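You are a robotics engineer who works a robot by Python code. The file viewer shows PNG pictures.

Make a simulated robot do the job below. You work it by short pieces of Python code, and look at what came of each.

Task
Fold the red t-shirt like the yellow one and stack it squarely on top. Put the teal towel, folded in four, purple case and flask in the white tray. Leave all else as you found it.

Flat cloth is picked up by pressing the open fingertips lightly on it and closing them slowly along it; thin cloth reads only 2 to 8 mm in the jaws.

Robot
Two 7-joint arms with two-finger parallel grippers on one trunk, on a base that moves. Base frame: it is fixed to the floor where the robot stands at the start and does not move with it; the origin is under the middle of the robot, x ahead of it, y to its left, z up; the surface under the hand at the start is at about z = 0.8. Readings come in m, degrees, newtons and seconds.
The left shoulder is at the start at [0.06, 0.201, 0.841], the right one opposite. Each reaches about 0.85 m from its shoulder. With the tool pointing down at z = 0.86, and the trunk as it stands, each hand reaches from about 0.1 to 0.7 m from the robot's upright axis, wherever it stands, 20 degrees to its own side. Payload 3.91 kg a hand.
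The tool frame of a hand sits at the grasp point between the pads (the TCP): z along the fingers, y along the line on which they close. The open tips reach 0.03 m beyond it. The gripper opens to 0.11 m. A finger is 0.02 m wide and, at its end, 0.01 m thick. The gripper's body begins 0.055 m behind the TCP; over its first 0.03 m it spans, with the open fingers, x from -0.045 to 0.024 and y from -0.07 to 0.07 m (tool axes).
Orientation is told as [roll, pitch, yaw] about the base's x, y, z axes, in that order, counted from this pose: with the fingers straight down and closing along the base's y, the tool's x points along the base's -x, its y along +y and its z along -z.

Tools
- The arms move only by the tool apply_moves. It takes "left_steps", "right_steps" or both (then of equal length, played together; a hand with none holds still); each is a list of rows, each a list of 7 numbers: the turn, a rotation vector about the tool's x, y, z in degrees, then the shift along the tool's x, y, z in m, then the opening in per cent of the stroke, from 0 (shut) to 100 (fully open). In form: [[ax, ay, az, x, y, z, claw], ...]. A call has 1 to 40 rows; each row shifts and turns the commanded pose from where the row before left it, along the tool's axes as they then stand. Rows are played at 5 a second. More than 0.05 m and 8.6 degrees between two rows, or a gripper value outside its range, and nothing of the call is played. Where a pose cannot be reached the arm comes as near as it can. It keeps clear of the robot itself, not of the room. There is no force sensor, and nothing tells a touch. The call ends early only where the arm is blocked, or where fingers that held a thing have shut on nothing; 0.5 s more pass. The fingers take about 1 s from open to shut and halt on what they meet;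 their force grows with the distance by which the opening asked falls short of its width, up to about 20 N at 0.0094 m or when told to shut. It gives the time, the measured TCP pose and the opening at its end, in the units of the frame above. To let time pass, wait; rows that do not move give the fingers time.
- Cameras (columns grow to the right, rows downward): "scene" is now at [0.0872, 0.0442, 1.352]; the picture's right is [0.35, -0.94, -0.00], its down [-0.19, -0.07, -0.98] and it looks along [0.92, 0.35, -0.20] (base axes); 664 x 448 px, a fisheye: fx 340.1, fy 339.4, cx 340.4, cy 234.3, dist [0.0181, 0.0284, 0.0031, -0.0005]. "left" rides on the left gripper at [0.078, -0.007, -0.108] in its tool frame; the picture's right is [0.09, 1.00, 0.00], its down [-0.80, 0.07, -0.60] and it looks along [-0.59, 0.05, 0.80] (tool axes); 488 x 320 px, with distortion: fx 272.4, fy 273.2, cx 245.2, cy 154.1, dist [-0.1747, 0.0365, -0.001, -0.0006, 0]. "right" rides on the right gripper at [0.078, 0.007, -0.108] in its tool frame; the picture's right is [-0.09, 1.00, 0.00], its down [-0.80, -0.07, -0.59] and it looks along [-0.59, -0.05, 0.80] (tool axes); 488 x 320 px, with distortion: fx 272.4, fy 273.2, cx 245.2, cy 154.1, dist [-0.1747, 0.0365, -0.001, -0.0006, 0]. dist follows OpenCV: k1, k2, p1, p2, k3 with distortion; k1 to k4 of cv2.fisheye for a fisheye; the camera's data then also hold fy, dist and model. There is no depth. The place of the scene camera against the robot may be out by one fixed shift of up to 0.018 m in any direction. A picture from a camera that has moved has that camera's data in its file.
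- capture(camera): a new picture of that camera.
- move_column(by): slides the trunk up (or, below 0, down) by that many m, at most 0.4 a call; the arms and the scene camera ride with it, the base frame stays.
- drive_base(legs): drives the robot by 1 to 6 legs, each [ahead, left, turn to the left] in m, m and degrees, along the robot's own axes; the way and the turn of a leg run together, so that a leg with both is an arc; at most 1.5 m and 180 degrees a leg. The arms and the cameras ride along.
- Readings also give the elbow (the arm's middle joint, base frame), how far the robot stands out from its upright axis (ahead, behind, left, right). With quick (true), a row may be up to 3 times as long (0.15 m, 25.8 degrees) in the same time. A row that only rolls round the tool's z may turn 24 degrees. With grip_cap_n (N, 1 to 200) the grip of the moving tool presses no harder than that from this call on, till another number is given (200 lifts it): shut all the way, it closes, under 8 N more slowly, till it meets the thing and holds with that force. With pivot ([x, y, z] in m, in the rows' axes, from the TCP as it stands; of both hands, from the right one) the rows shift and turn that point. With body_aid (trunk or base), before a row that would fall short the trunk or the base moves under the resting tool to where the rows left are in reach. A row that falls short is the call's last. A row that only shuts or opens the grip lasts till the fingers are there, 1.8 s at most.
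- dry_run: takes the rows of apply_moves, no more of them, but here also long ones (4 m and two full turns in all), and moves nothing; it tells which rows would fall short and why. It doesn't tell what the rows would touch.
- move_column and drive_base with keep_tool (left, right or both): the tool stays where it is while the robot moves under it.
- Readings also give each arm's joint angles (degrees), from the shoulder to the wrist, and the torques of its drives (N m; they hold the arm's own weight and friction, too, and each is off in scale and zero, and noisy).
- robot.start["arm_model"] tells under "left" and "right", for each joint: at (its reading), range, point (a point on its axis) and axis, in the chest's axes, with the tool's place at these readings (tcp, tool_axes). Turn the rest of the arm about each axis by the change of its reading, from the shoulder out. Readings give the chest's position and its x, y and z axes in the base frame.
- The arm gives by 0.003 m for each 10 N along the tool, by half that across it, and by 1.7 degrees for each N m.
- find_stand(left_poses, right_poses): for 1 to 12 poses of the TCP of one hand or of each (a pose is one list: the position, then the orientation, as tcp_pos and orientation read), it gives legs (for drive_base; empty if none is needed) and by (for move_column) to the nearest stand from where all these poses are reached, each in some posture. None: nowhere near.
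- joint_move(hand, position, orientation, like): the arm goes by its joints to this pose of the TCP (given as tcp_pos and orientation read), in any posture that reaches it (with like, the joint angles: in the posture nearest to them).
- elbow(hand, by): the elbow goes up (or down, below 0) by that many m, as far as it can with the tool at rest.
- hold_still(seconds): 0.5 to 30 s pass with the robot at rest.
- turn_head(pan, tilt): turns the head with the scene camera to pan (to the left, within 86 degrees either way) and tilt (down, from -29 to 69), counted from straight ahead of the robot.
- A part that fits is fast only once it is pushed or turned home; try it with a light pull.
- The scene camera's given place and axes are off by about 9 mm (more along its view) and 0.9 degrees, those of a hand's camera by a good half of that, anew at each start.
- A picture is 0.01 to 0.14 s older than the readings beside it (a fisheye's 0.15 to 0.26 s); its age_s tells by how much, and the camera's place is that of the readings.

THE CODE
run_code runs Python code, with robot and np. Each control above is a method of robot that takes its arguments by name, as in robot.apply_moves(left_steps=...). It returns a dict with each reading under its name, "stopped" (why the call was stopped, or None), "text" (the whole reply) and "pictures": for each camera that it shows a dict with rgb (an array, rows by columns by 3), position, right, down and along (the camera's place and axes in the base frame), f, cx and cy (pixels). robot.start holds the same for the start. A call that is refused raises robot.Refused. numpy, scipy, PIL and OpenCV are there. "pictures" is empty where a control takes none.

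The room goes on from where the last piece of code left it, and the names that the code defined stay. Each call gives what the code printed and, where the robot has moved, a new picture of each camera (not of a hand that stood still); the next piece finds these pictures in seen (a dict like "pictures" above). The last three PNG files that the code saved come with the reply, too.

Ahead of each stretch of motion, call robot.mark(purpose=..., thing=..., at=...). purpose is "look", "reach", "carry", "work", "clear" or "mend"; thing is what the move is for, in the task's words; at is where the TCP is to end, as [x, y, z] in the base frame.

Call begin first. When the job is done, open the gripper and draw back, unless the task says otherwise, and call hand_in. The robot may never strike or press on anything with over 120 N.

Request:
begin()

```text
The code runs in /workdir/runs/start0.
time_s: 0.0
left_tcp_pos: [0.3904, 0.2156, 1.0343]
left_orientation: [-0.1, 0.0, 0.1]
left_grip_width: 0.11
left_joint angles: [-15.5, 7.2, 6.0, 74.5, -20.1, 104.9, 17.5]
left_joint torques: [-2.17, -6.42, 1.98, -5.66, -0.03, 0.08, -0.02]
left_elbow: [0.101, 0.306, 1.159]
right_tcp_pos: [0.3697, -0.0729, 1.0842]
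right_orientation: [0.0, 0.1, -0.1]
right_grip_width: 0.11
right_joint angles: [-36.4, 18.4, 8.0, 61.2, -18.4, 113.9, 38.9]
right_joint torques: [-3.21, -7.52, 1.76, -5.1, 0.0, 0.0, 0.05]
right_elbow: [0.146, -0.252, 1.164]
trunk travel left (down, up): [-0.285, 0.305]
robot x, y, heading: [-0.0015, 0.0017, 0.1]
stands out: [0.44, 0.29, 0.38, 0.33]
chest position: [0.0011, 0.0003, 0.8403]
chest axes: [[1.0, 0.0, -0.0014], [0.0, 1.0, -0.0003], [0.0014, 0.0003, 1.0]]
head pan, tilt: [20.7, 11.6]
at 0 s; pictures: scene, right, left
```

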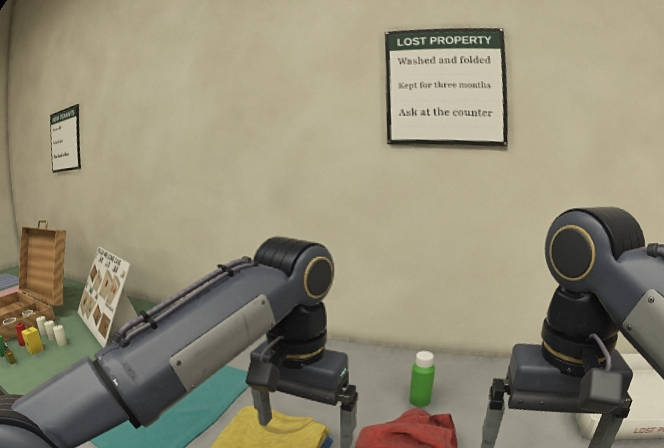

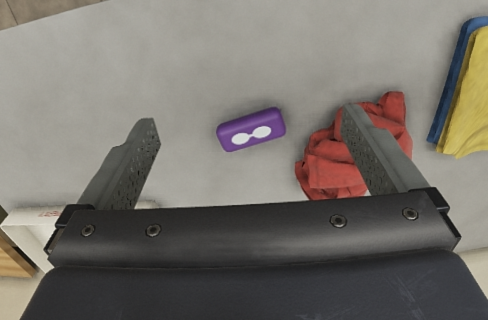

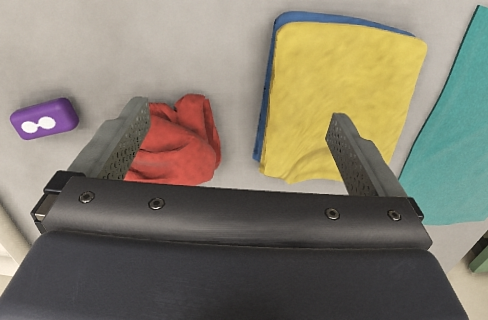

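```python
import json, cv2
from PIL import Image
print(robot.start.keys())
print(robot.start['arm_model'])
for k,p in robot.start['pictures'].items():
    print(k,{a:b for a,b in p.items() if a!='rgb'})
robot.mark(purpose="look", thing="the table", at=[0.39,0.216,1.034])
r=robot.turn_head(pan=0,tilt=50)
print(r['text'])
```

```text
dict_keys(['stopped', 'text', 'time_s', 'left_tcp_pos', 'left_orientation', 'left_grip_width', 'left_joint angles', 'left_joint torques', 'left_elbow', 'right_tcp_pos', 'right_orientation', 'right_grip_width', 'right_joint angles', 'right_joint torques', 'right_elbow', 'trunk travel left (down, up)', 'robot x, y, heading', 'stands out', 'chest position', 'chest axes', 'head pan, tilt', 'pictures', 'arm_model'])
{'left': {'at': [-15.52, 7.25, 6.0, 74.53, -20.07, 104.87, 17.52], 'range': [[-129.0, 129.0], [-84.0, 118.0], [-147.0, 147.0], [2.0, 152.0], [-164.0, 164.0], [-115.0, 115.0], [-172.0, 172.0]], 'point': [[0.0591, 0.146, -0.1508], [0.0589, 0.2011, 0.0004], [0.0711, 0.2324, 0.0961], [0.0995, 0.3053, 0.3193], [0.1915, 0.2764, 0.3453], [0.3869, 0.215, 0.4004], [0.3872, 0.2149, 0.3304]], 'axis': [[-0.0013, 0.3426, 0.9395], [0.268, 0.9052, -0.3297], [-0.1203, -0.3081, -0.9437], [0.3665, 0.8697, -0.3307], [-0.9213, 0.2895, -0.2598], [0.2996, 0.9541, 0.0008], [-0.0033, 0.0002, 1.0]], 'slides': [False, False, False, False, False, False, False], 'tcp': [0.3876, 0.2149, 0.1954], 'tool_axes': [[-1.0, -0.0016, -0.0033], [-0.0016, 1.0, -0.0002], [0.0033, -0.0002, -1.0]]}, 'right': {'at': [-36.42, 18.39, 7.97, 61.17, -18.35, 113.89, 38.88], 'range': [[-129.0, 129.0], [-84.0, 118.0], [-147.0, 147.0], [2.0, 152.0], [-164.0, 164.0], [-115.0, 115.0], [-172.0, 172.0]], 'point': [[0.0591, -0.1465, -0.1509], [0.0589, -0.2017, 0.0002], [0.0845, -0.2169, 0.0972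], [0.1442, -0.2523, 0.3233], [0.2154, -0.1951, 0.3639], [0.3665, -0.0737, 0.45], [0.3666, -0.0737, 0.38]], 'axis': [[0.0013, 0.3432, -0.9393], [-0.5941, 0.7558, 0.2754], [0.2526, -0.1498, 0.9559], [-0.6942, 0.6601, 0.2869], [0.7123, 0.5726, 0.406], [-0.6263, 0.7796, -0.0009], [0.0014, 0.0, -1.0]], 'slides': [False, False, False, False, False, False, False], 'tcp': [0.3668, -0.0737, 0.245], 'tool_axes': [[-1.0, 0.0018, -0.0014], [0.0018, 1.0, 0.0], [0.0014, 0.0, -1.0]]}}
scene {'position': array([0.0872, 0.0442, 1.352 ]), 'right': array([ 3.543e-01, -9.351e-01, -2.000e-04]), 'down': array([-0.1887, -0.0713, -0.9794]), 'along': array([ 0.9159,  0.347 , -0.2018]), 'f': 340.1, 'cx': 340.4, 'cy': 234.3, 'fy': 339.4, 'dist': array([ 0.0181,  0.0284,  0.0031, -0.0005]), 'model': 'fisheye', 'age_s': 0.203}
right {'position': array([ 0.2916, -0.0648,  1.1933]), 'right': array([ 9.040e-02,  9.959e-01, -9.000e-04]), 'down': array([ 0.8018, -0.0722,  0.5932]), 'along': array([ 0.5908, -0.0543, -0.805 ]), 'f': 272.4, 'cx': 245.2, 'cy': 154.1, 'fy': 273.2, 'dist': array([-0.1747,  0.0365, -0.001 , -0.0006,  0.    ]), 'model': 'radial', 'age_s': 0.044}
left {'position': array([0.3132, 0.2078, 1.1425]), 'right': array([-0.0891,  0.996 , -0.001 ]), 'down': array([0.8009, 0.0722, 0.5944]), 'along': array([ 0.5921,  0.0521, -0.8042]), 'f': 272.4, 'cx': 245.2, 'cy': 154.1, 'fy': 273.2, 'dist': array([-0.1747,  0.0365, -0.001 , -0.0006,  0.    ]), 'model': 'radial', 'age_s': 0.018}
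time_s: 1.4
left_tcp_pos: [0.3905, 0.2156, 1.0346]
left_orientation: [-0.1, 0.0, 0.1]
left_grip_width: 0.11
left_joint angles: [-15.5, 7.3, 6.0, 74.4, -20.0, 105.0, 17.5]
left_joint torques: [-2.15, -6.46, 1.99, -5.58, -0.04, 0.07, -0.02]
left_elbow: [0.101, 0.306, 1.159]
right_tcp_pos: [0.3699, -0.073, 1.0841]
right_orientation: [-0.1, 0.1, -0.1]
right_grip_width: 0.11
right_joint angles: [-36.4, 18.4, 8.0, 61.1, -18.3, 113.9, 38.8]
right_joint torques: [-3.32, -7.16, 1.58, -5.34, -0.01, 0.02, 0.06]
right_elbow: [0.146, -0.252, 1.164]
trunk travel left (down, up): [-0.285, 0.305]
robot x, y, heading: [-0.0015, 0.0017, 0.1]
stands out: [0.44, 0.29, 0.38, 0.33]
chest position: [0.0011, 0.0003, 0.8403]
chest axes: [[1.0, 0.0, -0.0014], [0.0, 1.0, -0.0003], [0.0014, 0.0003, 1.0]]
head pan, tilt: [0.1, 50.0]
at 1 s; pictures: scene
```

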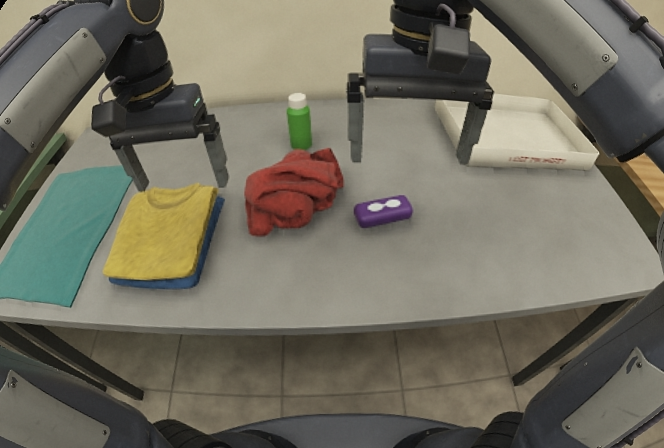

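```python
import os
from scipy.spatial.transform import Rotation as Rot
def K(p): return np.array([[p['f'],0,p['cx']],[0,p.get('fy',p['f']),p['cy']],[0,0,1.]])
def Rc(p): return np.array([p['right'],p['down'],p['along']]).T
def ray(p,uv):
    uv=np.array(uv,float).reshape(-1,1,2)
    if p['model']=='fisheye': n=cv2.fisheye.undistortPoints(uv,K(p),np.array(p['dist'],float))
    else: n=cv2.undistortPointsIter(uv,K(p),np.array(p['dist'],float),None,None,(3,100,1e-9))
    n=n.reshape(-1,2); d=np.c_[n,np.ones(len(n))]@Rc(p).T
    return d/np.linalg.norm(d,axis=1,keepdims=True)
def onz(p,uv,z):
    d=ray(p,uv); o=np.array(p['position']); t=(z-o[2])/d[:,2]
    return o+d*t[:,None]
def proj(p,X):
    X=np.array(X,float).reshape(-1,3); c=(X-np.array(p['position']))@Rc(p)
    if p['model']=='fisheye':
        r=np.hypot(c[:,0],c[:,1]); th=np.arctan2(r,c[:,2]); k=p['dist']
        td=th*(1+k[0]*th**2+k[1]*th**4+k[2]*th**6+k[3]*th**8); s=td/np.maximum(r,1e-9)
        return np.c_[p['f']*c[:,0]*s+p['cx'],p['fy']*c[:,1]*s+p['cy']]
    x=c[:,0]/c[:,2]; y=c[:,1]/c[:,2]; k1,k2,p1,p2,k3=p['dist']; r2=x*x+y*y
    f=1+k1*r2+k2*r2**2+k3*r2**3
    u=np.c_[p['f']*(x*f+2*p1*x*y+p2*(r2+2*x*x))+p['cx'],p['fy']*(y*f+p1*(r2+2*y*y)+2*p2*x*y)+p['cy']]
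    u[(c[:,2]<0.01)|(r2>2.5)]=-1e4
    return u
def tri(obs):
    A=np.zeros((3,3));b=np.zeros(3);L=[]
    for p,uv in obs:
        d=ray(p,uv)[0];o=np.array(p['position']);M=np.eye(3)-np.outer(d,d);A+=M;b+=M@o;L.append((M,o))
    X=np.linalg.solve(A,b); return X,[float(np.linalg.norm(M@(X-o))) for M,o in L]
def ortho(p,z,xr=(0.15,0.95),yr=(-0.8,0.8),res=0.0015,name=None,grid=0.1):
    xs=np.arange(xr[1],xr[0],-res); ys=np.arange(yr[1],yr[0],-res)
    Y,X=np.meshgrid(ys,xs); u=proj(p,np.c_[X.ravel(),Y.ravel(),np.full(X.size,z)]).astype(np.float32)
    im=cv2.remap(np.ascontiguousarray(p['rgb']),u[:,0].reshape(X.shape),u[:,1].reshape(X.shape),cv2.INTER_CUBIC)
    if grid:
        ov=im.copy()
        for x in np.arange(np.ceil(xr[0]/grid)*grid,xr[1],grid):
            r=int(round((xr[1]-x)/res)); cv2.line(ov,(0,r),(im.shape[1],r),(0,0,0),1)
        for y in np.arange(np.ceil(yr[0]/grid)*grid,yr[1],grid):
            c=int(round((yr[1]-y)/res)); cv2.line(ov,(c,0),(c,im.shape[0]),(0,0,0),1)
        im=cv2.addWeighted(im,0.75,ov,0.25,0)
        for x in np.arange(np.ceil(xr[0]/grid)*grid,xr[1],grid):
            r=int(round((xr[1]-x)/res)); cv2.putText(im,'%.2f'%x,(2,r-2),0,0.4,(0,0,255),1)
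        for y in np.arange(np.ceil(yr[0]/grid)*grid,yr[1],grid):
            c=int(round((yr[1]-y)/res)); cv2.putText(im,'%.2f'%y,(c+2,12),0,0.4,(0,0,255),1)
    if name: Image.fromarray(im).save(name)
    return im
def crop(p,box,s,name,step=20):
    x0,y0,x1,y1=box; im=cv2.resize(np.ascontiguousarray(p['rgb'][y0:y1,x0:x1]),None,fx=s,fy=s,interpolation=cv2.INTER_CUBIC)
    for x in range((x0//step+1)*step,x1,step):
        c=int((x-x0+.5)*s); cv2.line(im,(c,0),(c,6),(0,0,255),1); cv2.putText(im,str(x),(c-10,18),0,0.35,(0,0,255),1)
    for y in range((y0//step+1)*step,y1,step):
        c=int((y-y0+.5)*s); cv2.line(im,(0,c),(6,c),(0,0,255),1); cv2.putText(im,str(y),(8,c+4),0,0.35,(0,0,255),1)
    if name: Image.fromarray(im).save(name)
    return im
def avgcap(cam,n=4):
    ps=[robot.capture(camera=cam)['pictures'][cam] for i in range(n)]
    p=dict(ps[-1]); p['rgb']=np.mean([q['rgb'].astype(float) for q in ps],axis=0).round().astype(np.uint8); return p
S0=avgcap('scene'); L0=avgcap('left'); R0=avgcap('right')
print({a:b for a,b in S0.items() if a!='rgb'})
ortho(S0,0.8,xr=(0.15,0.95),yr=(-0.85,0.85),name='o.png')
crop(S0,(0,130,260,330),4,'a.png'); crop(S0,(220,80,440,250),5,'b.png')
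```

```text
{'position': array([6.8500e-02, 5.0000e-04, 1.2754e+00]), 'right': array([ 1.2e-03, -1.0e+00,  3.0e-04]), 'down': array([-0.7665, -0.0011, -0.6422]), 'along': array([ 6.422e-01,  5.000e-04, -7.665e-01]), 'f': 340.1, 'cx': 340.4, 'cy': 234.3, 'fy': 339.4, 'dist': array([ 0.0181,  0.0284,  0.0031, -0.0005]), 'model': 'fisheye', 'age_s': 0.224}
at 1 s; pictures: o.png, a.png, b.png
```

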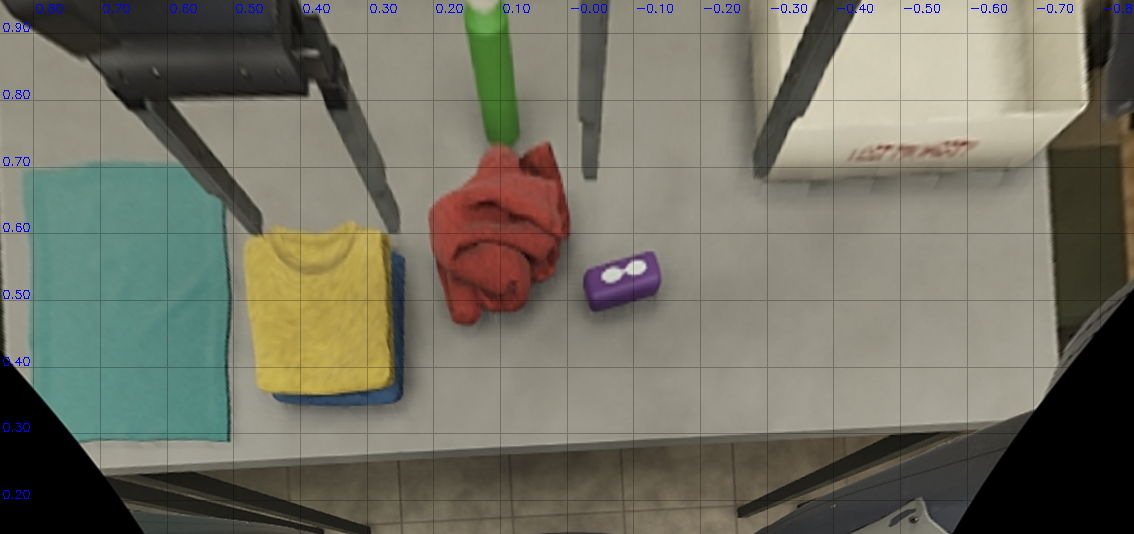

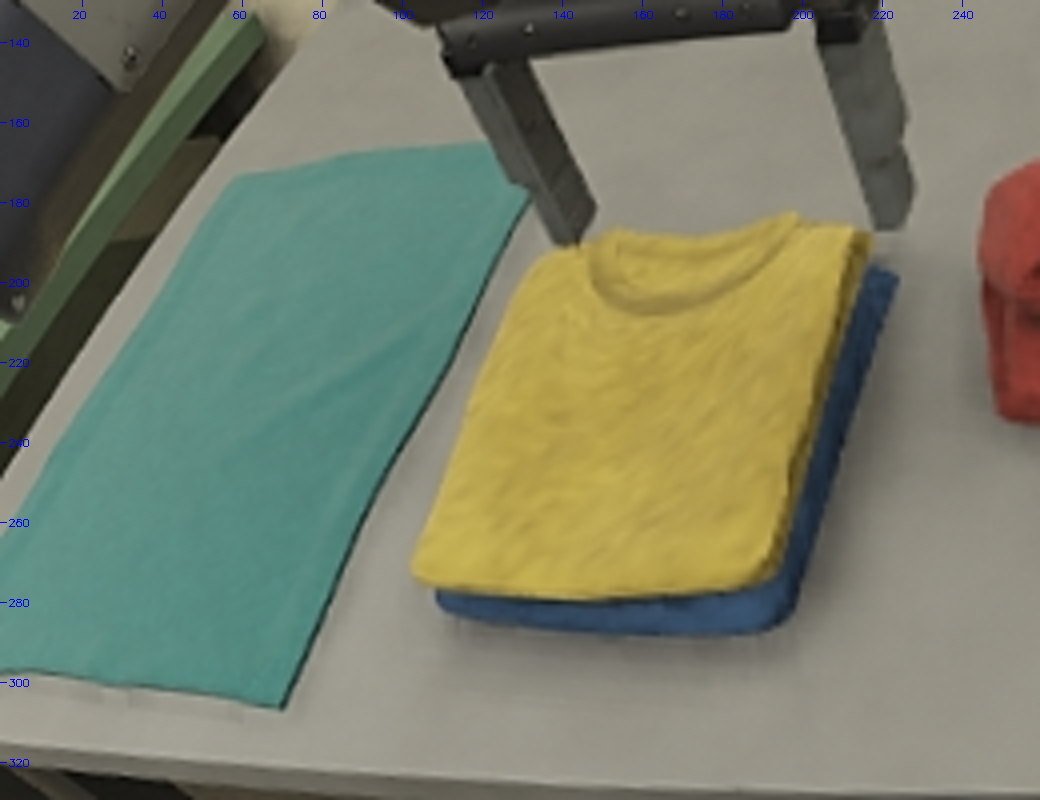

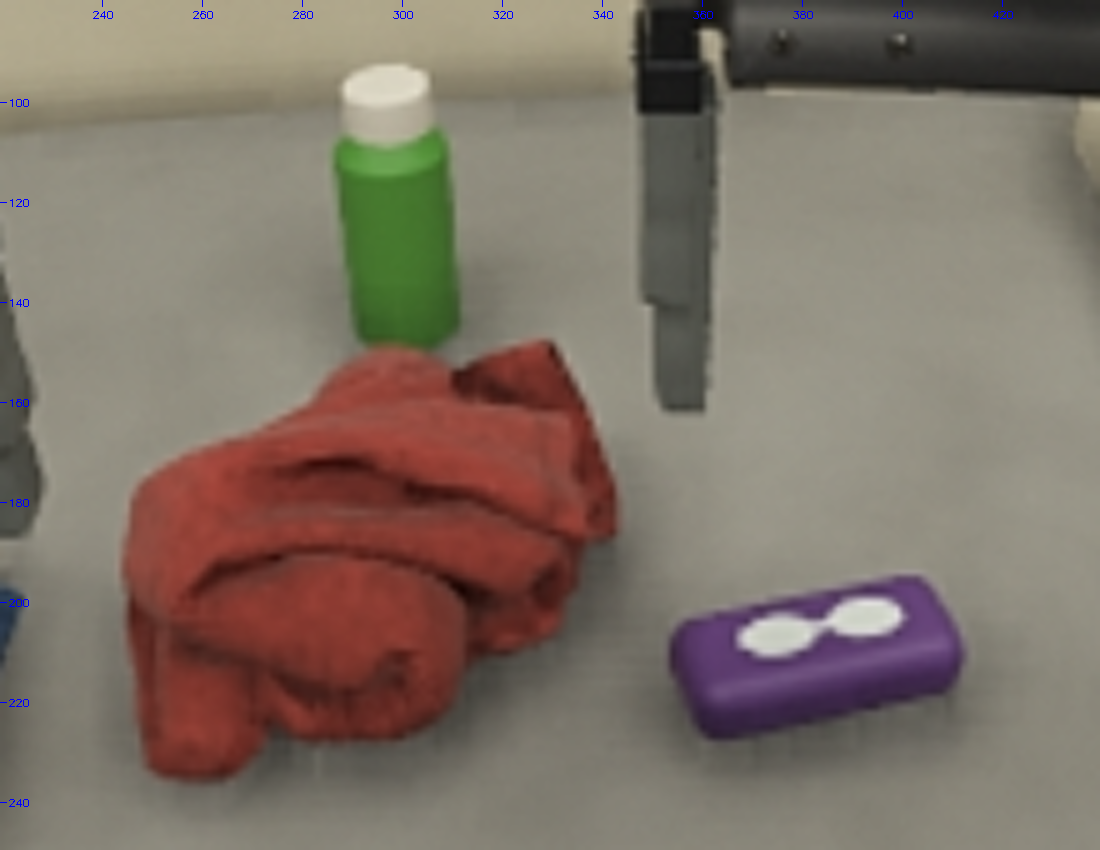

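```python
crop(L0,(0,0,488,260),2.5,'a.png'); crop(R0,(0,0,488,290),2.5,'b.png'); crop(S0,(420,70,664,230),4.5,'c.png')
```

```text
at 1 s; pictures: a.png, b.png, c.png
```

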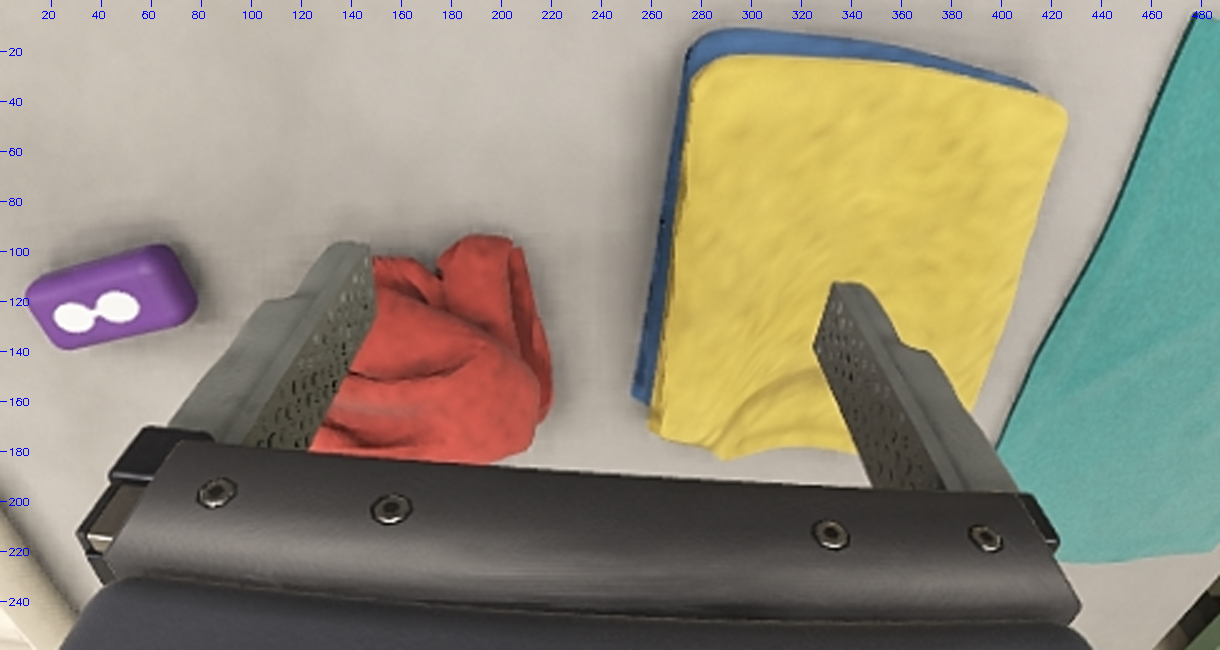

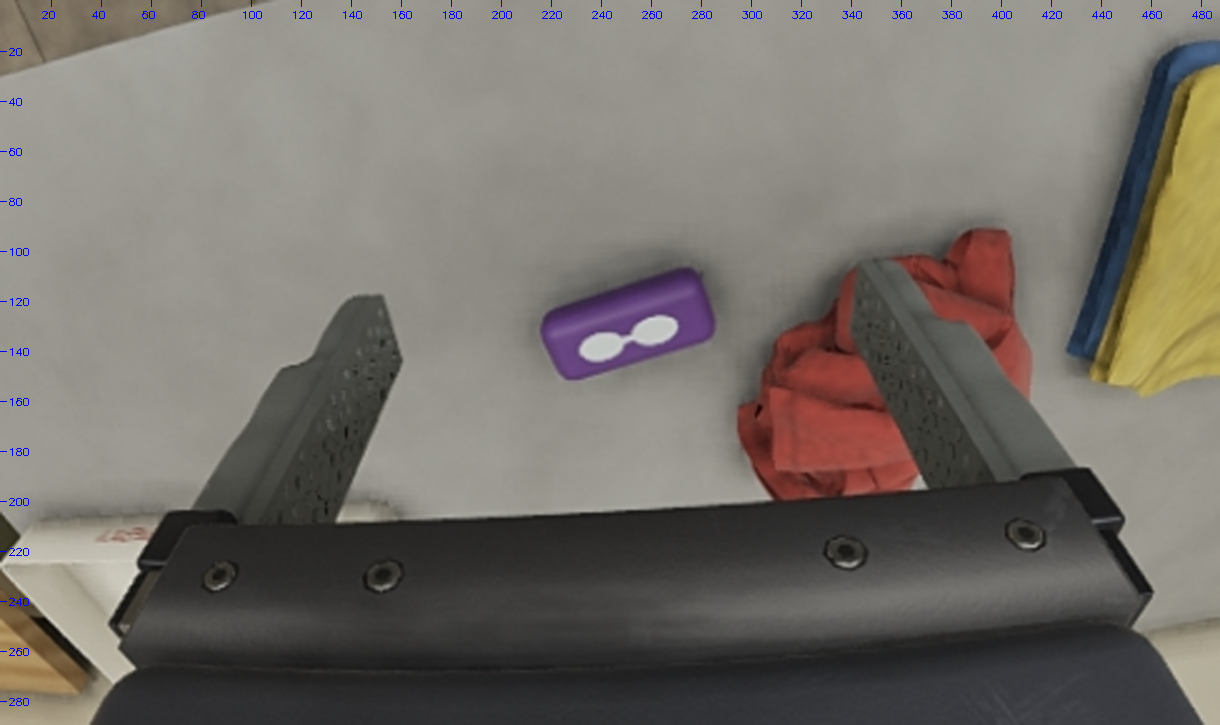

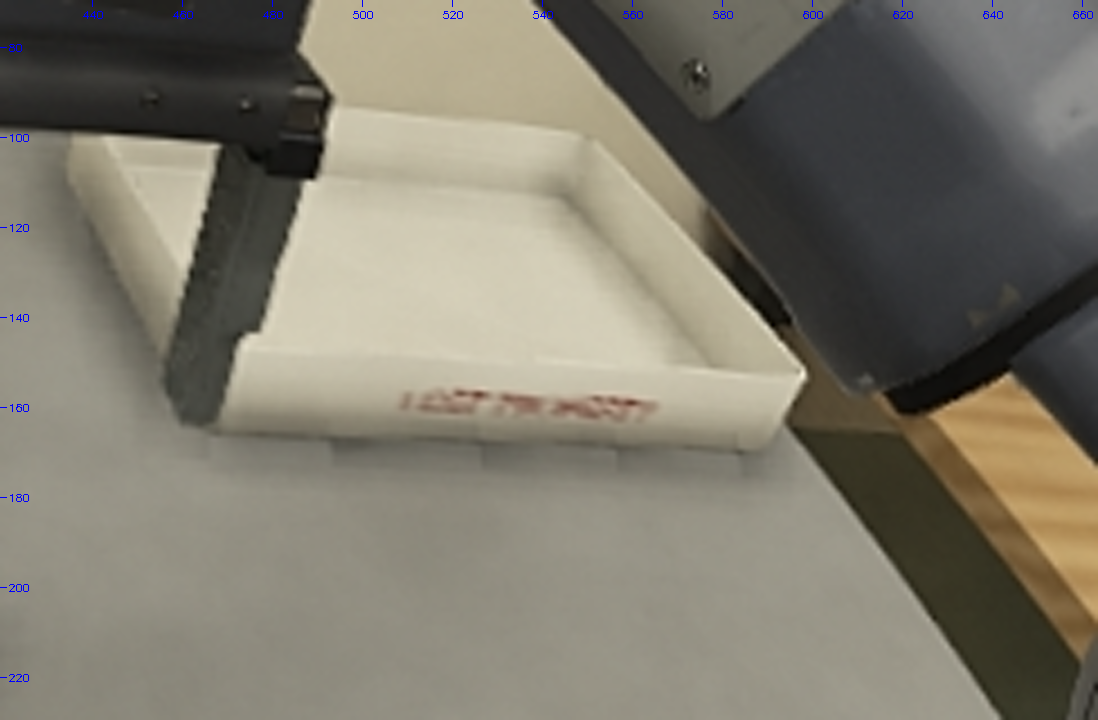

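```python
np.set_printoptions(precision=4,suppress=True,linewidth=150)
SS=robot.start['pictures']['scene']
for nm,s,r_,l in [('lens+',(375,206.5),(261.5,131.5),(46.5,122.5)),('lens-',(392.5,203),(239.5,138),(29,126.5)),('collar',(197,182.5),(456,157.5),(288,183)),('ycorner',(216,186.5),(435,150.5),(259,171)),('bcorner',(223.5,198.5),(426.5,140.5),(252,156))]:
    print(nm,tri([(S0,s),(R0,r_),(L0,l)]),tri([(R0,r_),(L0,l)]),tri([(S0,s),(L0,l)])[0],tri([(S0,s),(R0,r_)])[0])
print('tray corner top',tri([(S0,(598,152.5)),(R0,(1,225))]))
print('flask cap',tri([(S0,(296.5,96.5)),(SS,(424.5,355.5))]))
print('flask base front',onz(S0,[(301,149)],0.8))
print('tray',onz(S0,[(466,165.5),(590,170),(435,110),(545,113)],0.8))
print('table', onz(S0,[(0,316),(250,328),(450,318),(645,294),(595,165),(82,134),(230,106),(340,99)],0.8))
print('towel',onz(S0,[(70,306.5),(58,173),(0,296),(122,165)],0.8))
ortho(L0,0.8,xr=(0.2,0.8),yr=(-0.2,0.85),res=0.001,name='a.png');ortho(R0,0.8,xr=(0.2,0.8),yr=(-0.75,0.4),res=0.001,name='b.png');crop(SS,(330,330,664,448),3.5,'c.png');
```

```text
lens+ (array([ 0.5126, -0.0621,  0.8307]), [0.003367159654838037, 0.003714395828008514, 0.0009954816917364107]) (array([ 0.5118, -0.0603,  0.835 ]), [0.001662460992395523, 0.0016624609923955092]) [ 0.5123 -0.0638  0.8285] [ 0.5235 -0.0625  0.8169]
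lens- (array([ 0.522 , -0.0967,  0.8303]), [0.0027647825869509795, 0.003192725305934542, 0.0010322348634966858]) (array([ 0.5214, -0.0953,  0.8337]), [0.00166163830870511, 0.001661638308705234]) [ 0.5208 -0.0974  0.8294] [ 0.5352 -0.0986  0.8142]
collar (array([0.5963, 0.3043, 0.827 ]), [0.006877317265977424, 0.006313934821054303, 0.0038394712433552306]) (array([0.5941, 0.2991, 0.8339]), [0.003489915824831112, 0.0034899158248310773]) [0.5831 0.2992 0.8356] [0.6161 0.323  0.8077]
ycorner (array([0.5792, 0.2553, 0.8248]), [0.005105370495027667, 0.004810238484552273, 0.003499679757143978]) (array([0.579 , 0.2521, 0.8274]), [0.003213645694218725, 0.003213645694218644]) [0.5642 0.2513 0.8371] [0.5988 0.2712 0.8056]
bcorner (array([0.5677, 0.2433, 0.8039]), [0.0054924118979275665, 0.0071705437551374, 0.0033124395353407404]) (array([0.5663, 0.2402, 0.8101]), [0.004599950925210498, 0.004599950925210608]) [0.5602 0.2414 0.8069] [0.5854 0.2573 0.7854]
tray corner top (array([ 0.6741, -0.6504,  0.8753]), [0.0011949851777763353, 0.0011949851777765142])
flask cap (array([0.8414, 0.107 , 0.888 ]), [0.00365077477783076, 0.0036507747778309046])
flask base front [[0.7323 0.095  0.8   ]]
tray [[ 0.679  -0.2947  0.8   ]
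 [ 0.6983 -0.6835  0.8   ]
 [ 0.9398 -0.2738  0.8   ]
 [ 0.994  -0.6775  0.8   ]]
table [[ 0.2462  0.7004  0.8   ]
 [ 0.2782  0.1397  0.8   ]
 [ 0.2943 -0.1724  0.8   ]
 [ 0.3088 -0.6195  0.8   ]
 [ 0.7242 -0.7194  0.8   ]
 [ 0.9002  0.8579  0.8   ]
 [ 0.9711  0.3336  0.8   ]
 [ 0.9902  0.0026  0.8   ]]
towel [[0.289  0.5078 0.8   ]
 [0.6977 0.8189 0.8   ]
 [0.2916 0.7356 0.8   ]
 [0.7057 0.5791 0.8   ]]
at 1 s; pictures: a.png, b.png, c.png
```

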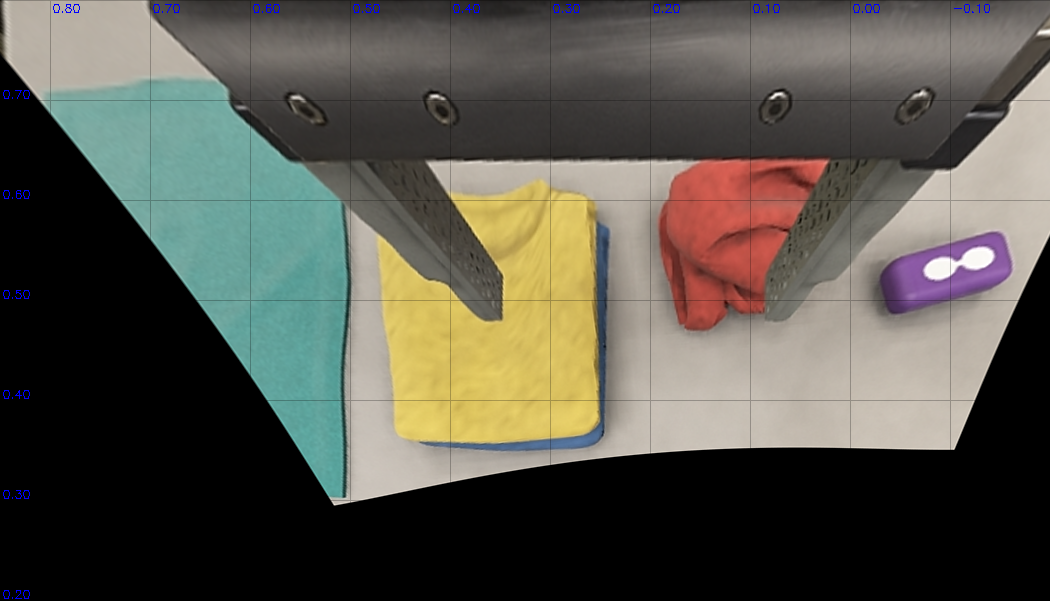

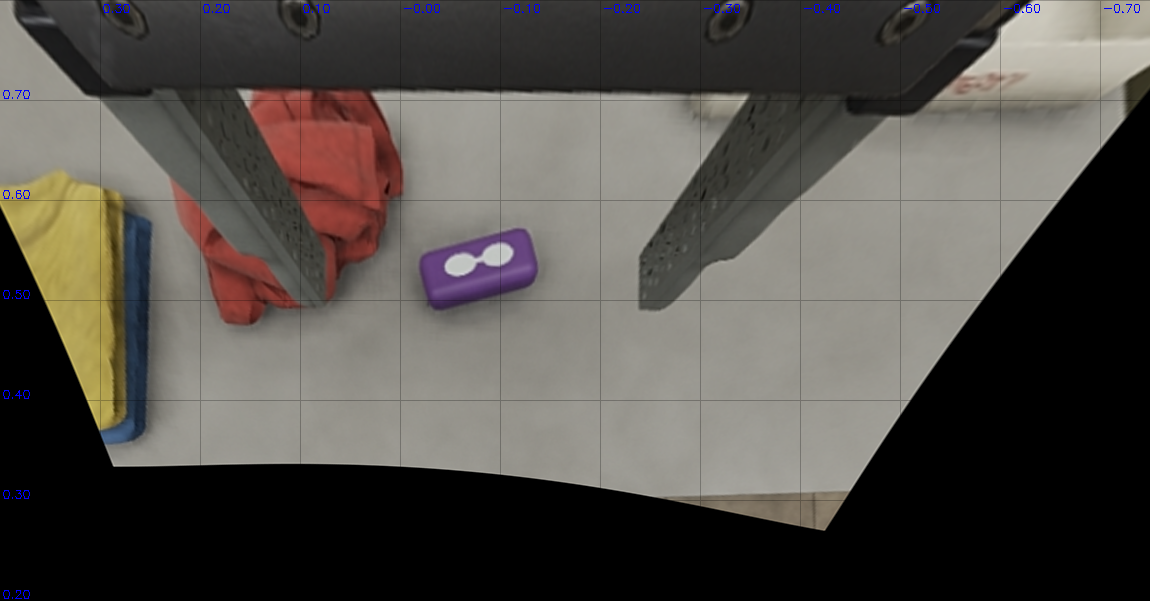

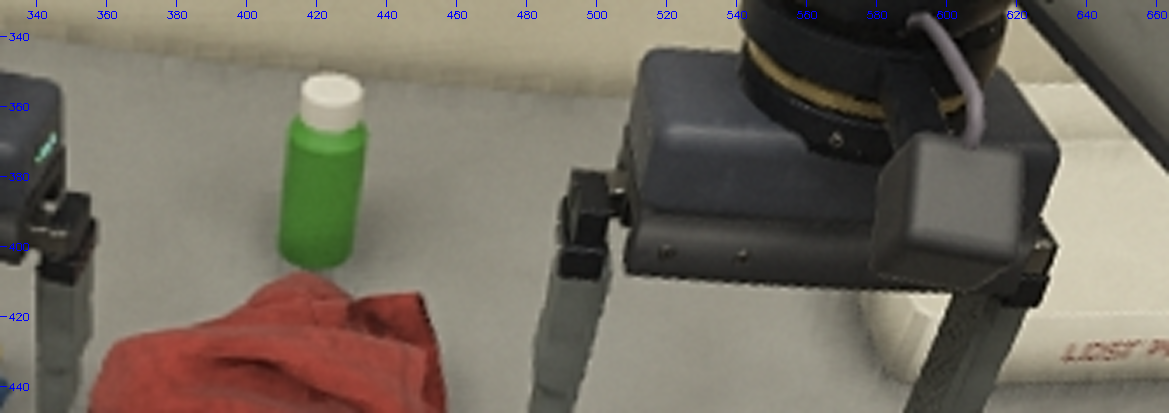

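```python
from scipy.spatial.transform import Slerp
from scipy.interpolate import PchipInterpolator, CubicSpline
from scipy.optimize import least_squares
RD=np.diag([-1.,1,-1])
def rpy2R(o): return Rot.from_euler('xyz',o,degrees=True).as_matrix()@RD
def R2rpy(R): return Rot.from_matrix(R@RD.T).as_euler('xyz',degrees=True)
def ori(yaw=0,tilt=0,az=0):
    # fingers down, turned by yaw; then leaned by tilt so that the fingers point toward azimuth az
    a=np.radians(az); ax=np.array([np.sin(a),-np.cos(a),0])
    return Rot.from_rotvec(ax*np.radians(tilt)).as_matrix()@rpy2R([0,0,yaw])
ST=dict(r)
GR={'left':100.,'right':100.}
def upd(r):
    ST.update({k:v for k,v in r.items() if k!='pictures'}); return r
def pose(h): return np.array(ST[h+'_tcp_pos'],float), rpy2R(ST[h+'_orientation'])
def brief(r=None):
    if r is not None and r.get('stopped'): print('STOPPED:',r['stopped'])
    for h in ('left','right'): print(h,ST[h+'_tcp_pos'],ST[h+'_orientation'],'w',ST[h+'_grip_width'],'q',ST[h+'_joint angles'])
    print('t',ST['time_s'],'base',ST['robot x, y, heading'],'chest',ST['chest position'])
AM=robot.start['arm_model']
def fk(h,q,chest=None,full=False):
    m=AM[h]; R=np.eye(3); t=np.zeros(3); pts=[]
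    for i in range(7):
        p=np.array(m['point'][i]); pts.append(R@p+t)
        Ri=Rot.from_rotvec(np.array(m['axis'][i])*np.radians(q[i]-m['at'][i])).as_matrix()
        t=t+R@(p-Ri@p); R=R@Ri
    P=R@np.array(m['tcp'])+t; T=R@np.array(m['tool_axes']).T
    c=np.array(ST['chest position']) if chest is None else np.array(chest); A=np.array(ST['chest axes']).T
    if full: return c+A@P,A@T,np.array(pts)@A.T+c
    return c+A@P,A@T
def ik(h,P,R,chest=None,q0=None):
    q0=np.array(ST[h+'_joint angles'] if q0 is None else q0,float); rg=np.array(AM[h]['range'])
    def f(q):
        p,T=fk(h,q,chest); return np.r_[(p-P)*1000,Rot.from_matrix(T@R.T).as_rotvec()*300,(q-q0)*0.01]
    s=least_squares(f,np.clip(q0,rg[:,0]+3.1,rg[:,1]-3.1),bounds=(rg[:,0]+3,rg[:,1]-3))
    return s.x.round(0),round(float(np.linalg.norm(s.fun[:6])),1)
print(fk('left',ST['left_joint angles'])[0],ST['left_tcp_pos'],fk('right',ST['right_joint angles'])[0],ST['right_tcp_pos'])
print('flask top',[ (z,onz(S0,[(296.5,96.5)],z)[0]) for z in (0.92,0.93,0.94)])
print('flask sides',onz(S0,[(286.5,112),(309,110)],0.9), onz(S0,[(290,143),(311.5,142)],0.8))
for z in (0.85,0.86,0.87): print('tray rim',z,onz(S0,[(598,152.5),(551,99),(475,144.5),(494,93.5)],z))
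for cz in (0.84,1.0,1.1):
  ch=[0.08,-0.04,cz]; print(cz)
  for nm,h,P,R in [('case','right',[.517,-.079,.835],ori(-75)),('caseput','right',[.76,-.52,.84],ori(-90,10,-25)),('flask','right',[.757,.1,.895],ori(25,25,25)),('flaskput','right',[.80,-.61,.9],ori(-30,25,-30)),('hem','left',[.78,.13,.83],ori(0,15)),('near','left',[.33,.13,.83],ori(0)),('high','left',[.5,.1,1.4],ori(0,60))]:
    print(' ',nm,ik(h,np.array(P),R,ch))
```

```text
[0.3889 0.2152 1.0354] [0.3905, 0.2156, 1.0346] [ 0.3683 -0.0732  1.0851] [0.3699, -0.073, 1.0841]
flask top [(0.92, array([0.7733, 0.1004, 0.92  ])), (0.93, array([0.7535, 0.0976, 0.93  ])), (0.94, array([0.7337, 0.0948, 0.94  ]))]
flask sides [[0.7373 0.1206 0.9   ]
 [0.7438 0.0709 0.9   ]] [[0.7588 0.1245 0.8   ]
 [0.7614 0.0717 0.8   ]]
tray rim 0.85 [[ 0.7144 -0.6939  0.85  ]
 [ 1.004  -0.6869  0.85  ]
 [ 0.6962 -0.3094  0.85  ]
 [ 0.9863 -0.4664  0.85  ]]
tray rim 0.86 [[ 0.6992 -0.6776  0.86  ]
 [ 0.982  -0.6707  0.86  ]
 [ 0.6814 -0.3021  0.86  ]
 [ 0.9647 -0.4555  0.86  ]]
tray rim 0.87 [[ 0.6841 -0.6612  0.87  ]
 [ 0.96   -0.6546  0.87  ]
 [ 0.6667 -0.2948  0.87  ]
 [ 0.9431 -0.4445  0.87  ]]
0.84
  case (array([-39.,  31., -12.,  91., -13.,  69., 109.]), 0.0)
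  caseput (array([ 17.,  63.,   7.,   5., -27.,  93.,  67.]), 21.8)
  flask (array([-34.,  77.,   7.,   5., -27.,  83.,   5.]), 12.8)
  flaskput (array([ 21.,  59.,  15.,   5., -35.,  77.,   2.]), 53.3)
  hem (array([ -8.,  57.,   3.,  36., -25.,  76.,  11.]), 0.0)
  near (array([-17.,  -9.,   8., 130., -18.,  69.,  34.]), 0.0)
  high (array([-59.,  27., -21.,   5., -38.,  99.,   7.]), 33.8)
1.0
  case (array([-40.,  47., -22., 101.,  -4.,  42., 102.]), 0.0)
  caseput (array([ 22.,  73.,  -0.,  12., -19.,  78.,  68.]), 0.0)
  flask (array([-28.,  77.,   7.,  32., -30.,  58.,  13.]), 0.0)
  flaskput (array([ 26.,  71.,   9.,   5., -28.,  67.,   2.]), 22.0)
  hem (array([ -3.,  65.,   2.,  50., -28.,  54.,  15.]), 0.0)
  near (array([-17.,  18.,  -5., 145., -42.,  27.,  52.]), 0.0)
  high (array([-31.,   1.,  21.,  68., -54.,  78.,  35.]), 0.0)
1.1
  case (array([-38.,  62., -24., 101.,   6.,  29.,  93.]), 0.0)
  caseput (array([ 24.,  82.,   0.,  10., -19.,  70.,  68.]), 0.0)
  flask (array([-26.,  85.,   6.,  35., -32.,  47.,  16.]), 0.0)
  flaskput (array([ 28.,  79.,   8.,   5., -27.,  59.,   2.]), 17.8)
  hem (array([ -0.,  75.,   1.,  48., -29.,  45.,  16.]), 0.0)
  near (array([  28.,   52.,   31.,  144., -105.,   46.,  101.]), 0.0)
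  high (array([-24.,  -8.,  20.,  93., -52.,  62.,  45.]), 0.0)
at 1 s; pictures: none, as the robot has not moved
```

```python
robot.mark(purpose="reach", thing="purple case", at=[0.517,-0.079,0.838])
r=upd(robot.move_column(by=0.21)); brief(r); print(r['stands out'])
```

```text
left [0.3909, 0.2159, 1.2436] [-0.1, 0.0, 0.1] w 0.11 q [-14.9, 7.3, 6.6, 74.7, -20.1, 104.8, 17.5]
right [0.3699, -0.0728, 1.2938] [-0.1, 0.1, -0.1] w 0.11 q [-36.4, 18.4, 8.0, 61.3, -18.3, 113.9, 38.9]
t 4.5 base [-0.0015, 0.0017, 0.1] chest [0.0015, 0.0004, 1.0506]
[0.44, 0.29, 0.38, 0.33]
at 5 s; pictures: scene, right, left
```

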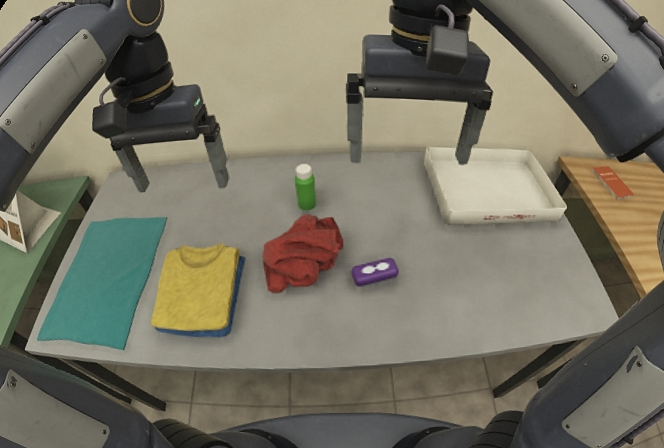

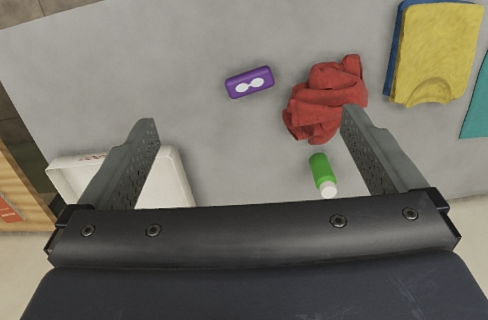

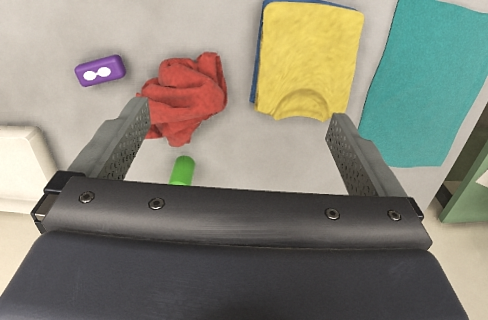

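```python
S1=avgcap('scene'); L1=avgcap('left'); R1=avgcap('right')
crop(S1,(20,150,420,370),3.5,'a.png'); crop(L1,(60,0,488,190),3.2,'b.png'); crop(R1,(30,0,488,220),3,'c.png');
```

```text
at 5 s; pictures: a.png, b.png, c.png
```

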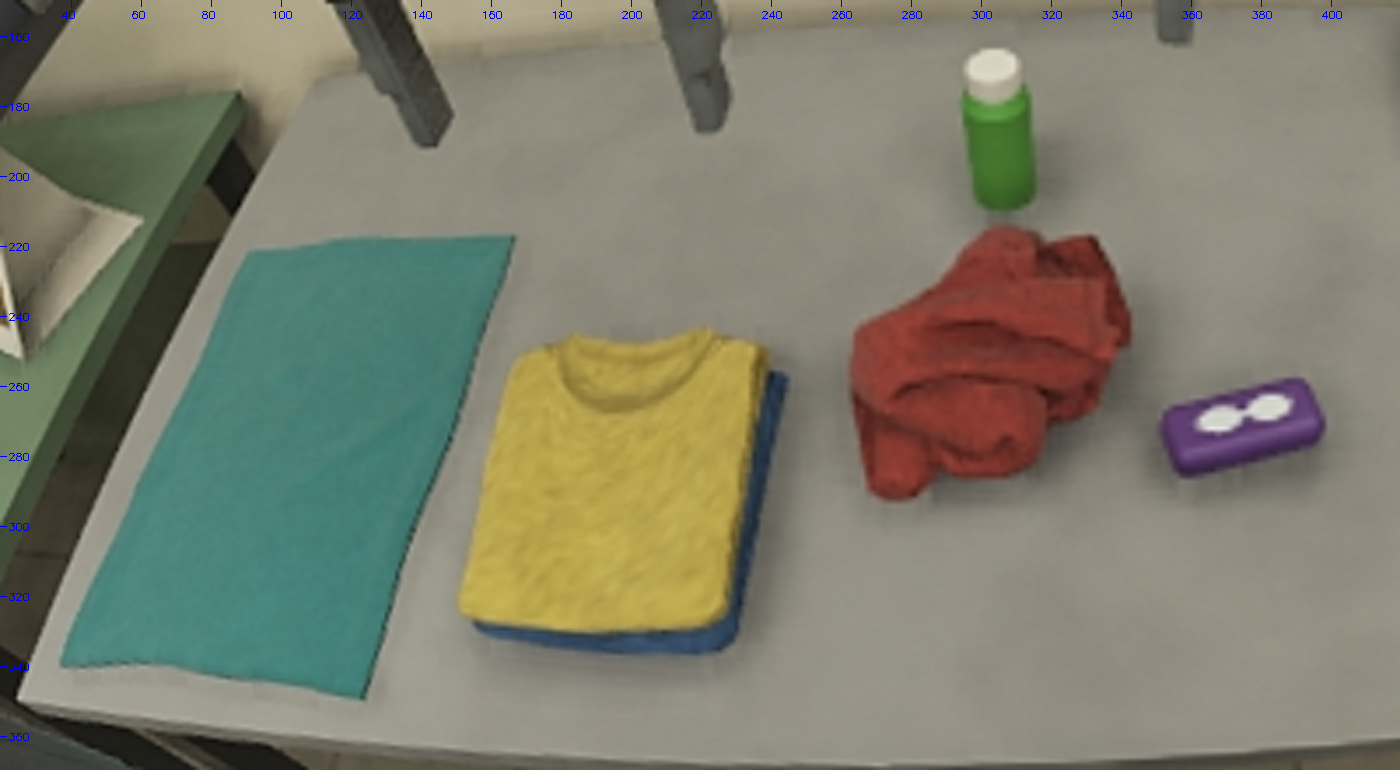

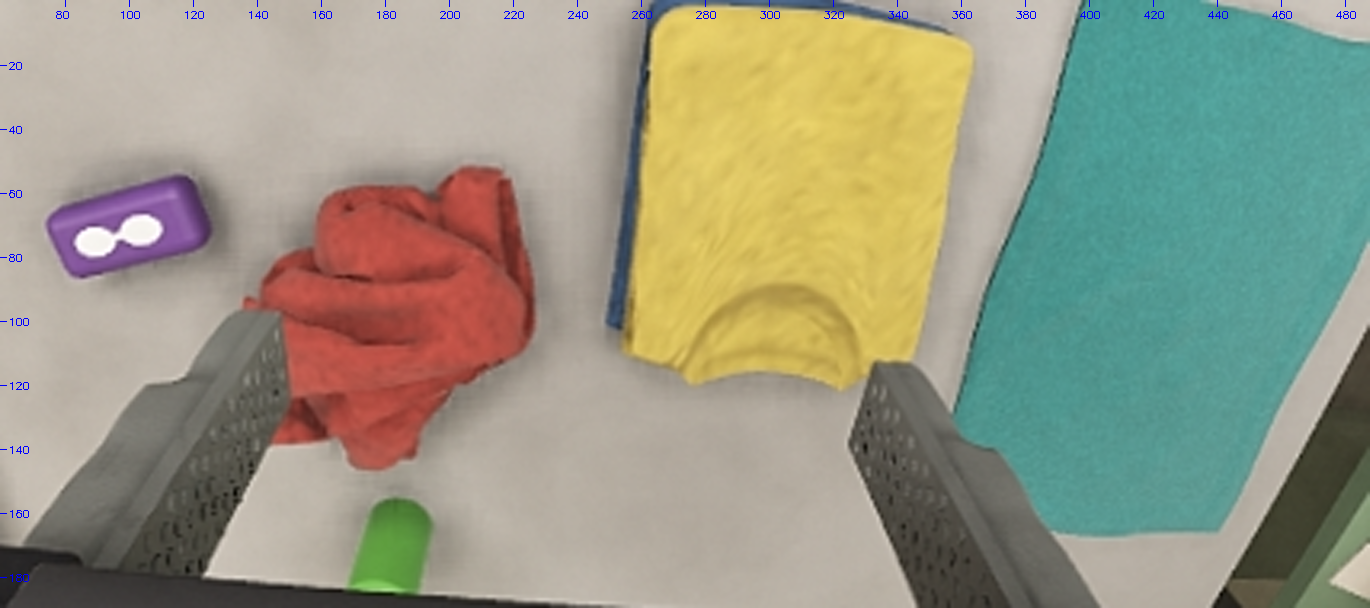

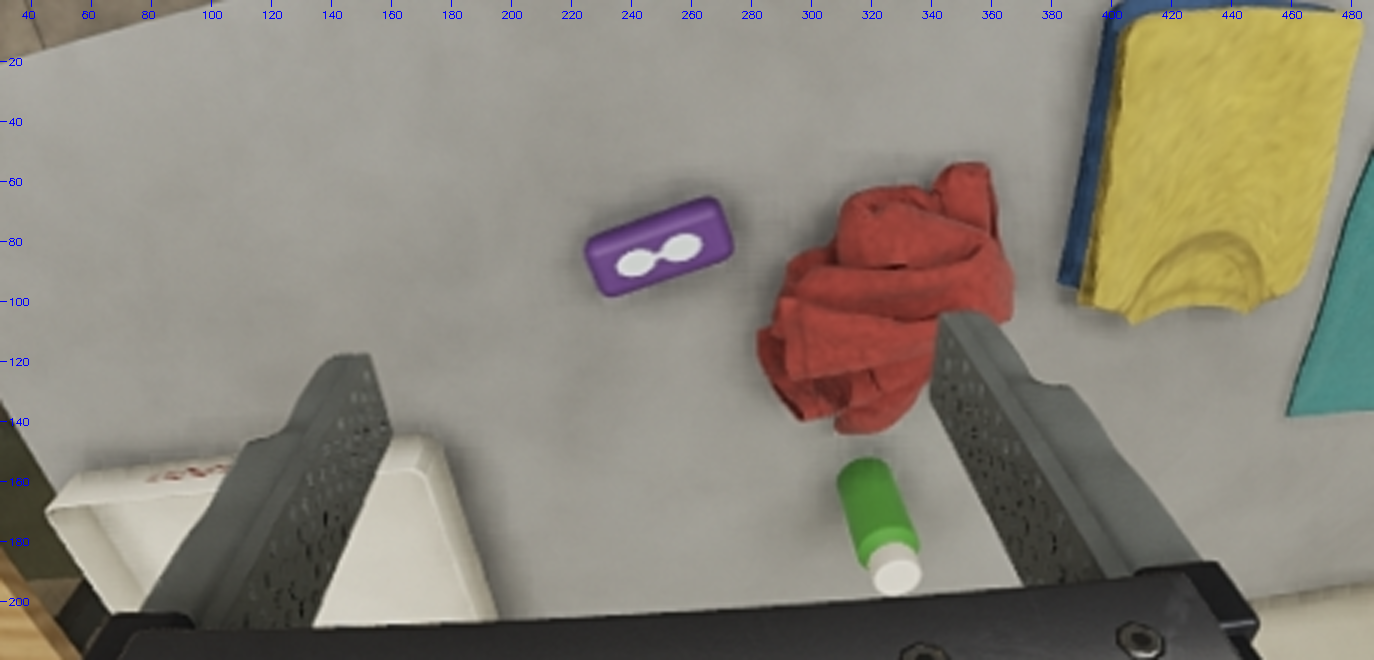

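```python
def cen(p,uv,rad=4.5):
    return uv
OBS={
'lens+':[('scene',S0,(375,206.5)),('right',R0,(261.2,131.3)),('left',L0,(46.2,122.3)),('scene',S1,(367.8,268.9)),('left',L1,(103.6,71.4)),('right',R1,(256.8,81.8))],
'lens-':[('scene',S0,(392.5,203)),('right',R0,(239.5,138)),('left',L0,(29.2,126.5)),('scene',S1,(382.4,265.8)),('left',L1,(89.5,74.8)),('right',R1,(241.5,86.8))],
'colR':[('scene',S0,(197,182.3)),('right',R0,(456,157.7)),('left',L0,(288.3,183.3)),('scene',S1,(221.8,242.9)),('left',L1,(276.7,119.8)),('right',R1,(406.8,107.5))],
'colL':[('scene',S0,(151,186.5)),('scene',S1,(183.5,244.9)),('left',L1,(322.3,121.4)),('right',R1,(445.5,104.5))],
'blue':[('scene',S0,(224,198.5)),('right',R0,(426.3,140.7)),('left',L0,(251.7,156.5)),('scene',S1,(244.9,256.1)),('left',L1,(249.2,101.1)),('right',R1,(382.2,93.8))],
'tFR':[('scene',S1,(166.6,216.9)),('right',R1,(458.5,138.2))],
'tFL':[('scene',S0,(57.5,173)),('scene',S1,(90.1,221.8)),('left',L1,(440.8,165.4))],
'tNR':[('scene',S0,(70.3,306.5)),('scene',S1,(123.8,349.2))],
'cap':[('scene',S0,(296.7,96.3)),('scene',S1,(303.2,168.4)),('right',R1,(328.5,191.5)),('scene',SS,(424.3,355.3))],
'trayc':[('scene',S0,(598.3,152.5)),('right',R0,(0.5,225.5)),('right',R1,(44.8,169.8))],
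}
CAL={c:np.zeros(6) for c in ('scene','left','right')}
def fix(c,p,x=None):
    x=CAL[c] if x is None else x; R=Rc(p); q=dict(p); R2=R@Rot.from_rotvec(x[:3]).as_matrix()
    q['position']=np.array(p['position'])+R@x[3:]; q['right'],q['down'],q['along']=R2.T; return q
def bundle(OBS,known={},flat=('tFR','tFL','tNR')):
    names=[n for n in OBS if n not in known]; X0=[tri([(p,u) for c,p,u in OBS[n]])[0] for n in names]
    cams=['scene','left','right']
    def f(v):
        res=[]; P={n:v[18+3*i:21+3*i] for i,n in enumerate(names)}; P.update(known)
        for n in OBS:
            for c,p,u in OBS[n]:
                k=cams.index(c); res+=list((proj(fix(c,p,v[6*k:6*k+6]),P[n])[0]-u)/(0.5 if n not in known else 1.0))
        for k,c in enumerate(cams):
            s=1 if c=='scene' else .6
            res+=list(v[6*k:6*k+3]/np.radians(.6*s))+list(v[6*k+3:6*k+6]/(0.008*s))
        zs=np.array([P[n][2] for n in flat if n in P]); res+=list((zs-zs.mean())/0.001)
        return np.array(res)
    s=least_squares(f,np.r_[np.zeros(18),np.ravel(X0)],loss='soft_l1',x_scale=0.01)
    cov=np.sqrt(np.diag(np.linalg.inv(s.jac.T@s.jac)))
    for k,c in enumerate(cams): CAL[c]=s.x[6*k:6*k+6]; print(c,np.degrees(CAL[c][:3]).round(2),CAL[c][3:])
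    for i,n in enumerate(names): print(n,s.x[18+3*i:21+3*i],cov[18+3*i:21+3*i])
    print('rms',np.sqrt(np.mean(s.fun**2)))
bundle(OBS)
def tips(h,rd):
    P=np.array(rd[h+'_tcp_pos']);R=rpy2R(rd[h+'_orientation']);w=rd[h+'_grip_width']/2
    return np.array([P+R@[sx*.01,sy*w,.03] for sy in (1,-1) for sx in (1,-1)])
im=crop(S1,(100,90,500,200),3.5,None)
for h in ('left','right'):
    for u in proj(fix('scene',S1),tips(h,ST)): cv2.circle(im,(int((u[0]-100+.5)*3.5),int((u[1]-90+.5)*3.5)),2,(255,0,0),-1)
Image.fromarray(im).save('a.png')
for c,p in (('left',L1),('right',R1)): print(c,proj(fix(c,p),tips(c,ST)).round(1).tolist())
ortho(fix('scene',S1),0.8,xr=(0.2,1.05),yr=(-0.8,0.9),res=0.0013,name='o.png');
```

```text
scene [-0.28  0.31  0.59] [-0.0051 -0.0048 -0.0109]
left [0.04 0.28 0.  ] [ 0.0055 -0.0003 -0.0146]
right [ 0.17  0.2  -0.53] [-0.0032 -0.0032 -0.0091]
lens+ [ 0.5067 -0.062   0.8354] [0.0041 0.0049 0.0044]
lens- [ 0.5165 -0.0967  0.8344] [0.0042 0.0049 0.0045]
colR [0.5951 0.3111 0.8283] [0.0041 0.0052 0.0042]
colL [0.5872 0.4186 0.8311] [0.0046 0.0057 0.005 ]
blue [0.5661 0.2479 0.8051] [0.0041 0.0051 0.0043]
tFR [0.712  0.5239 0.8084] [0.0055 0.0067 0.0055]
tFL [0.7013 0.8228 0.8085] [0.0059 0.0084 0.0055]
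tNR [0.2907 0.514  0.8084] [0.0038 0.0062 0.0055]
cap [0.757  0.0969 0.9351] [0.0056 0.0052 0.0045]
trayc [ 0.6955 -0.6896  0.8601] [0.0074 0.0087 0.0058]
rms 0.8105028992915398
left [[324.6, 116.8], [317.2, 143.0], [148.6, 103.1], [151.8, 130.9]]
right [[338.3, 108.5], [334.8, 136.6], [157.9, 120.9], [165.7, 147.5]]
at 5 s; pictures: a.png, o.png
```

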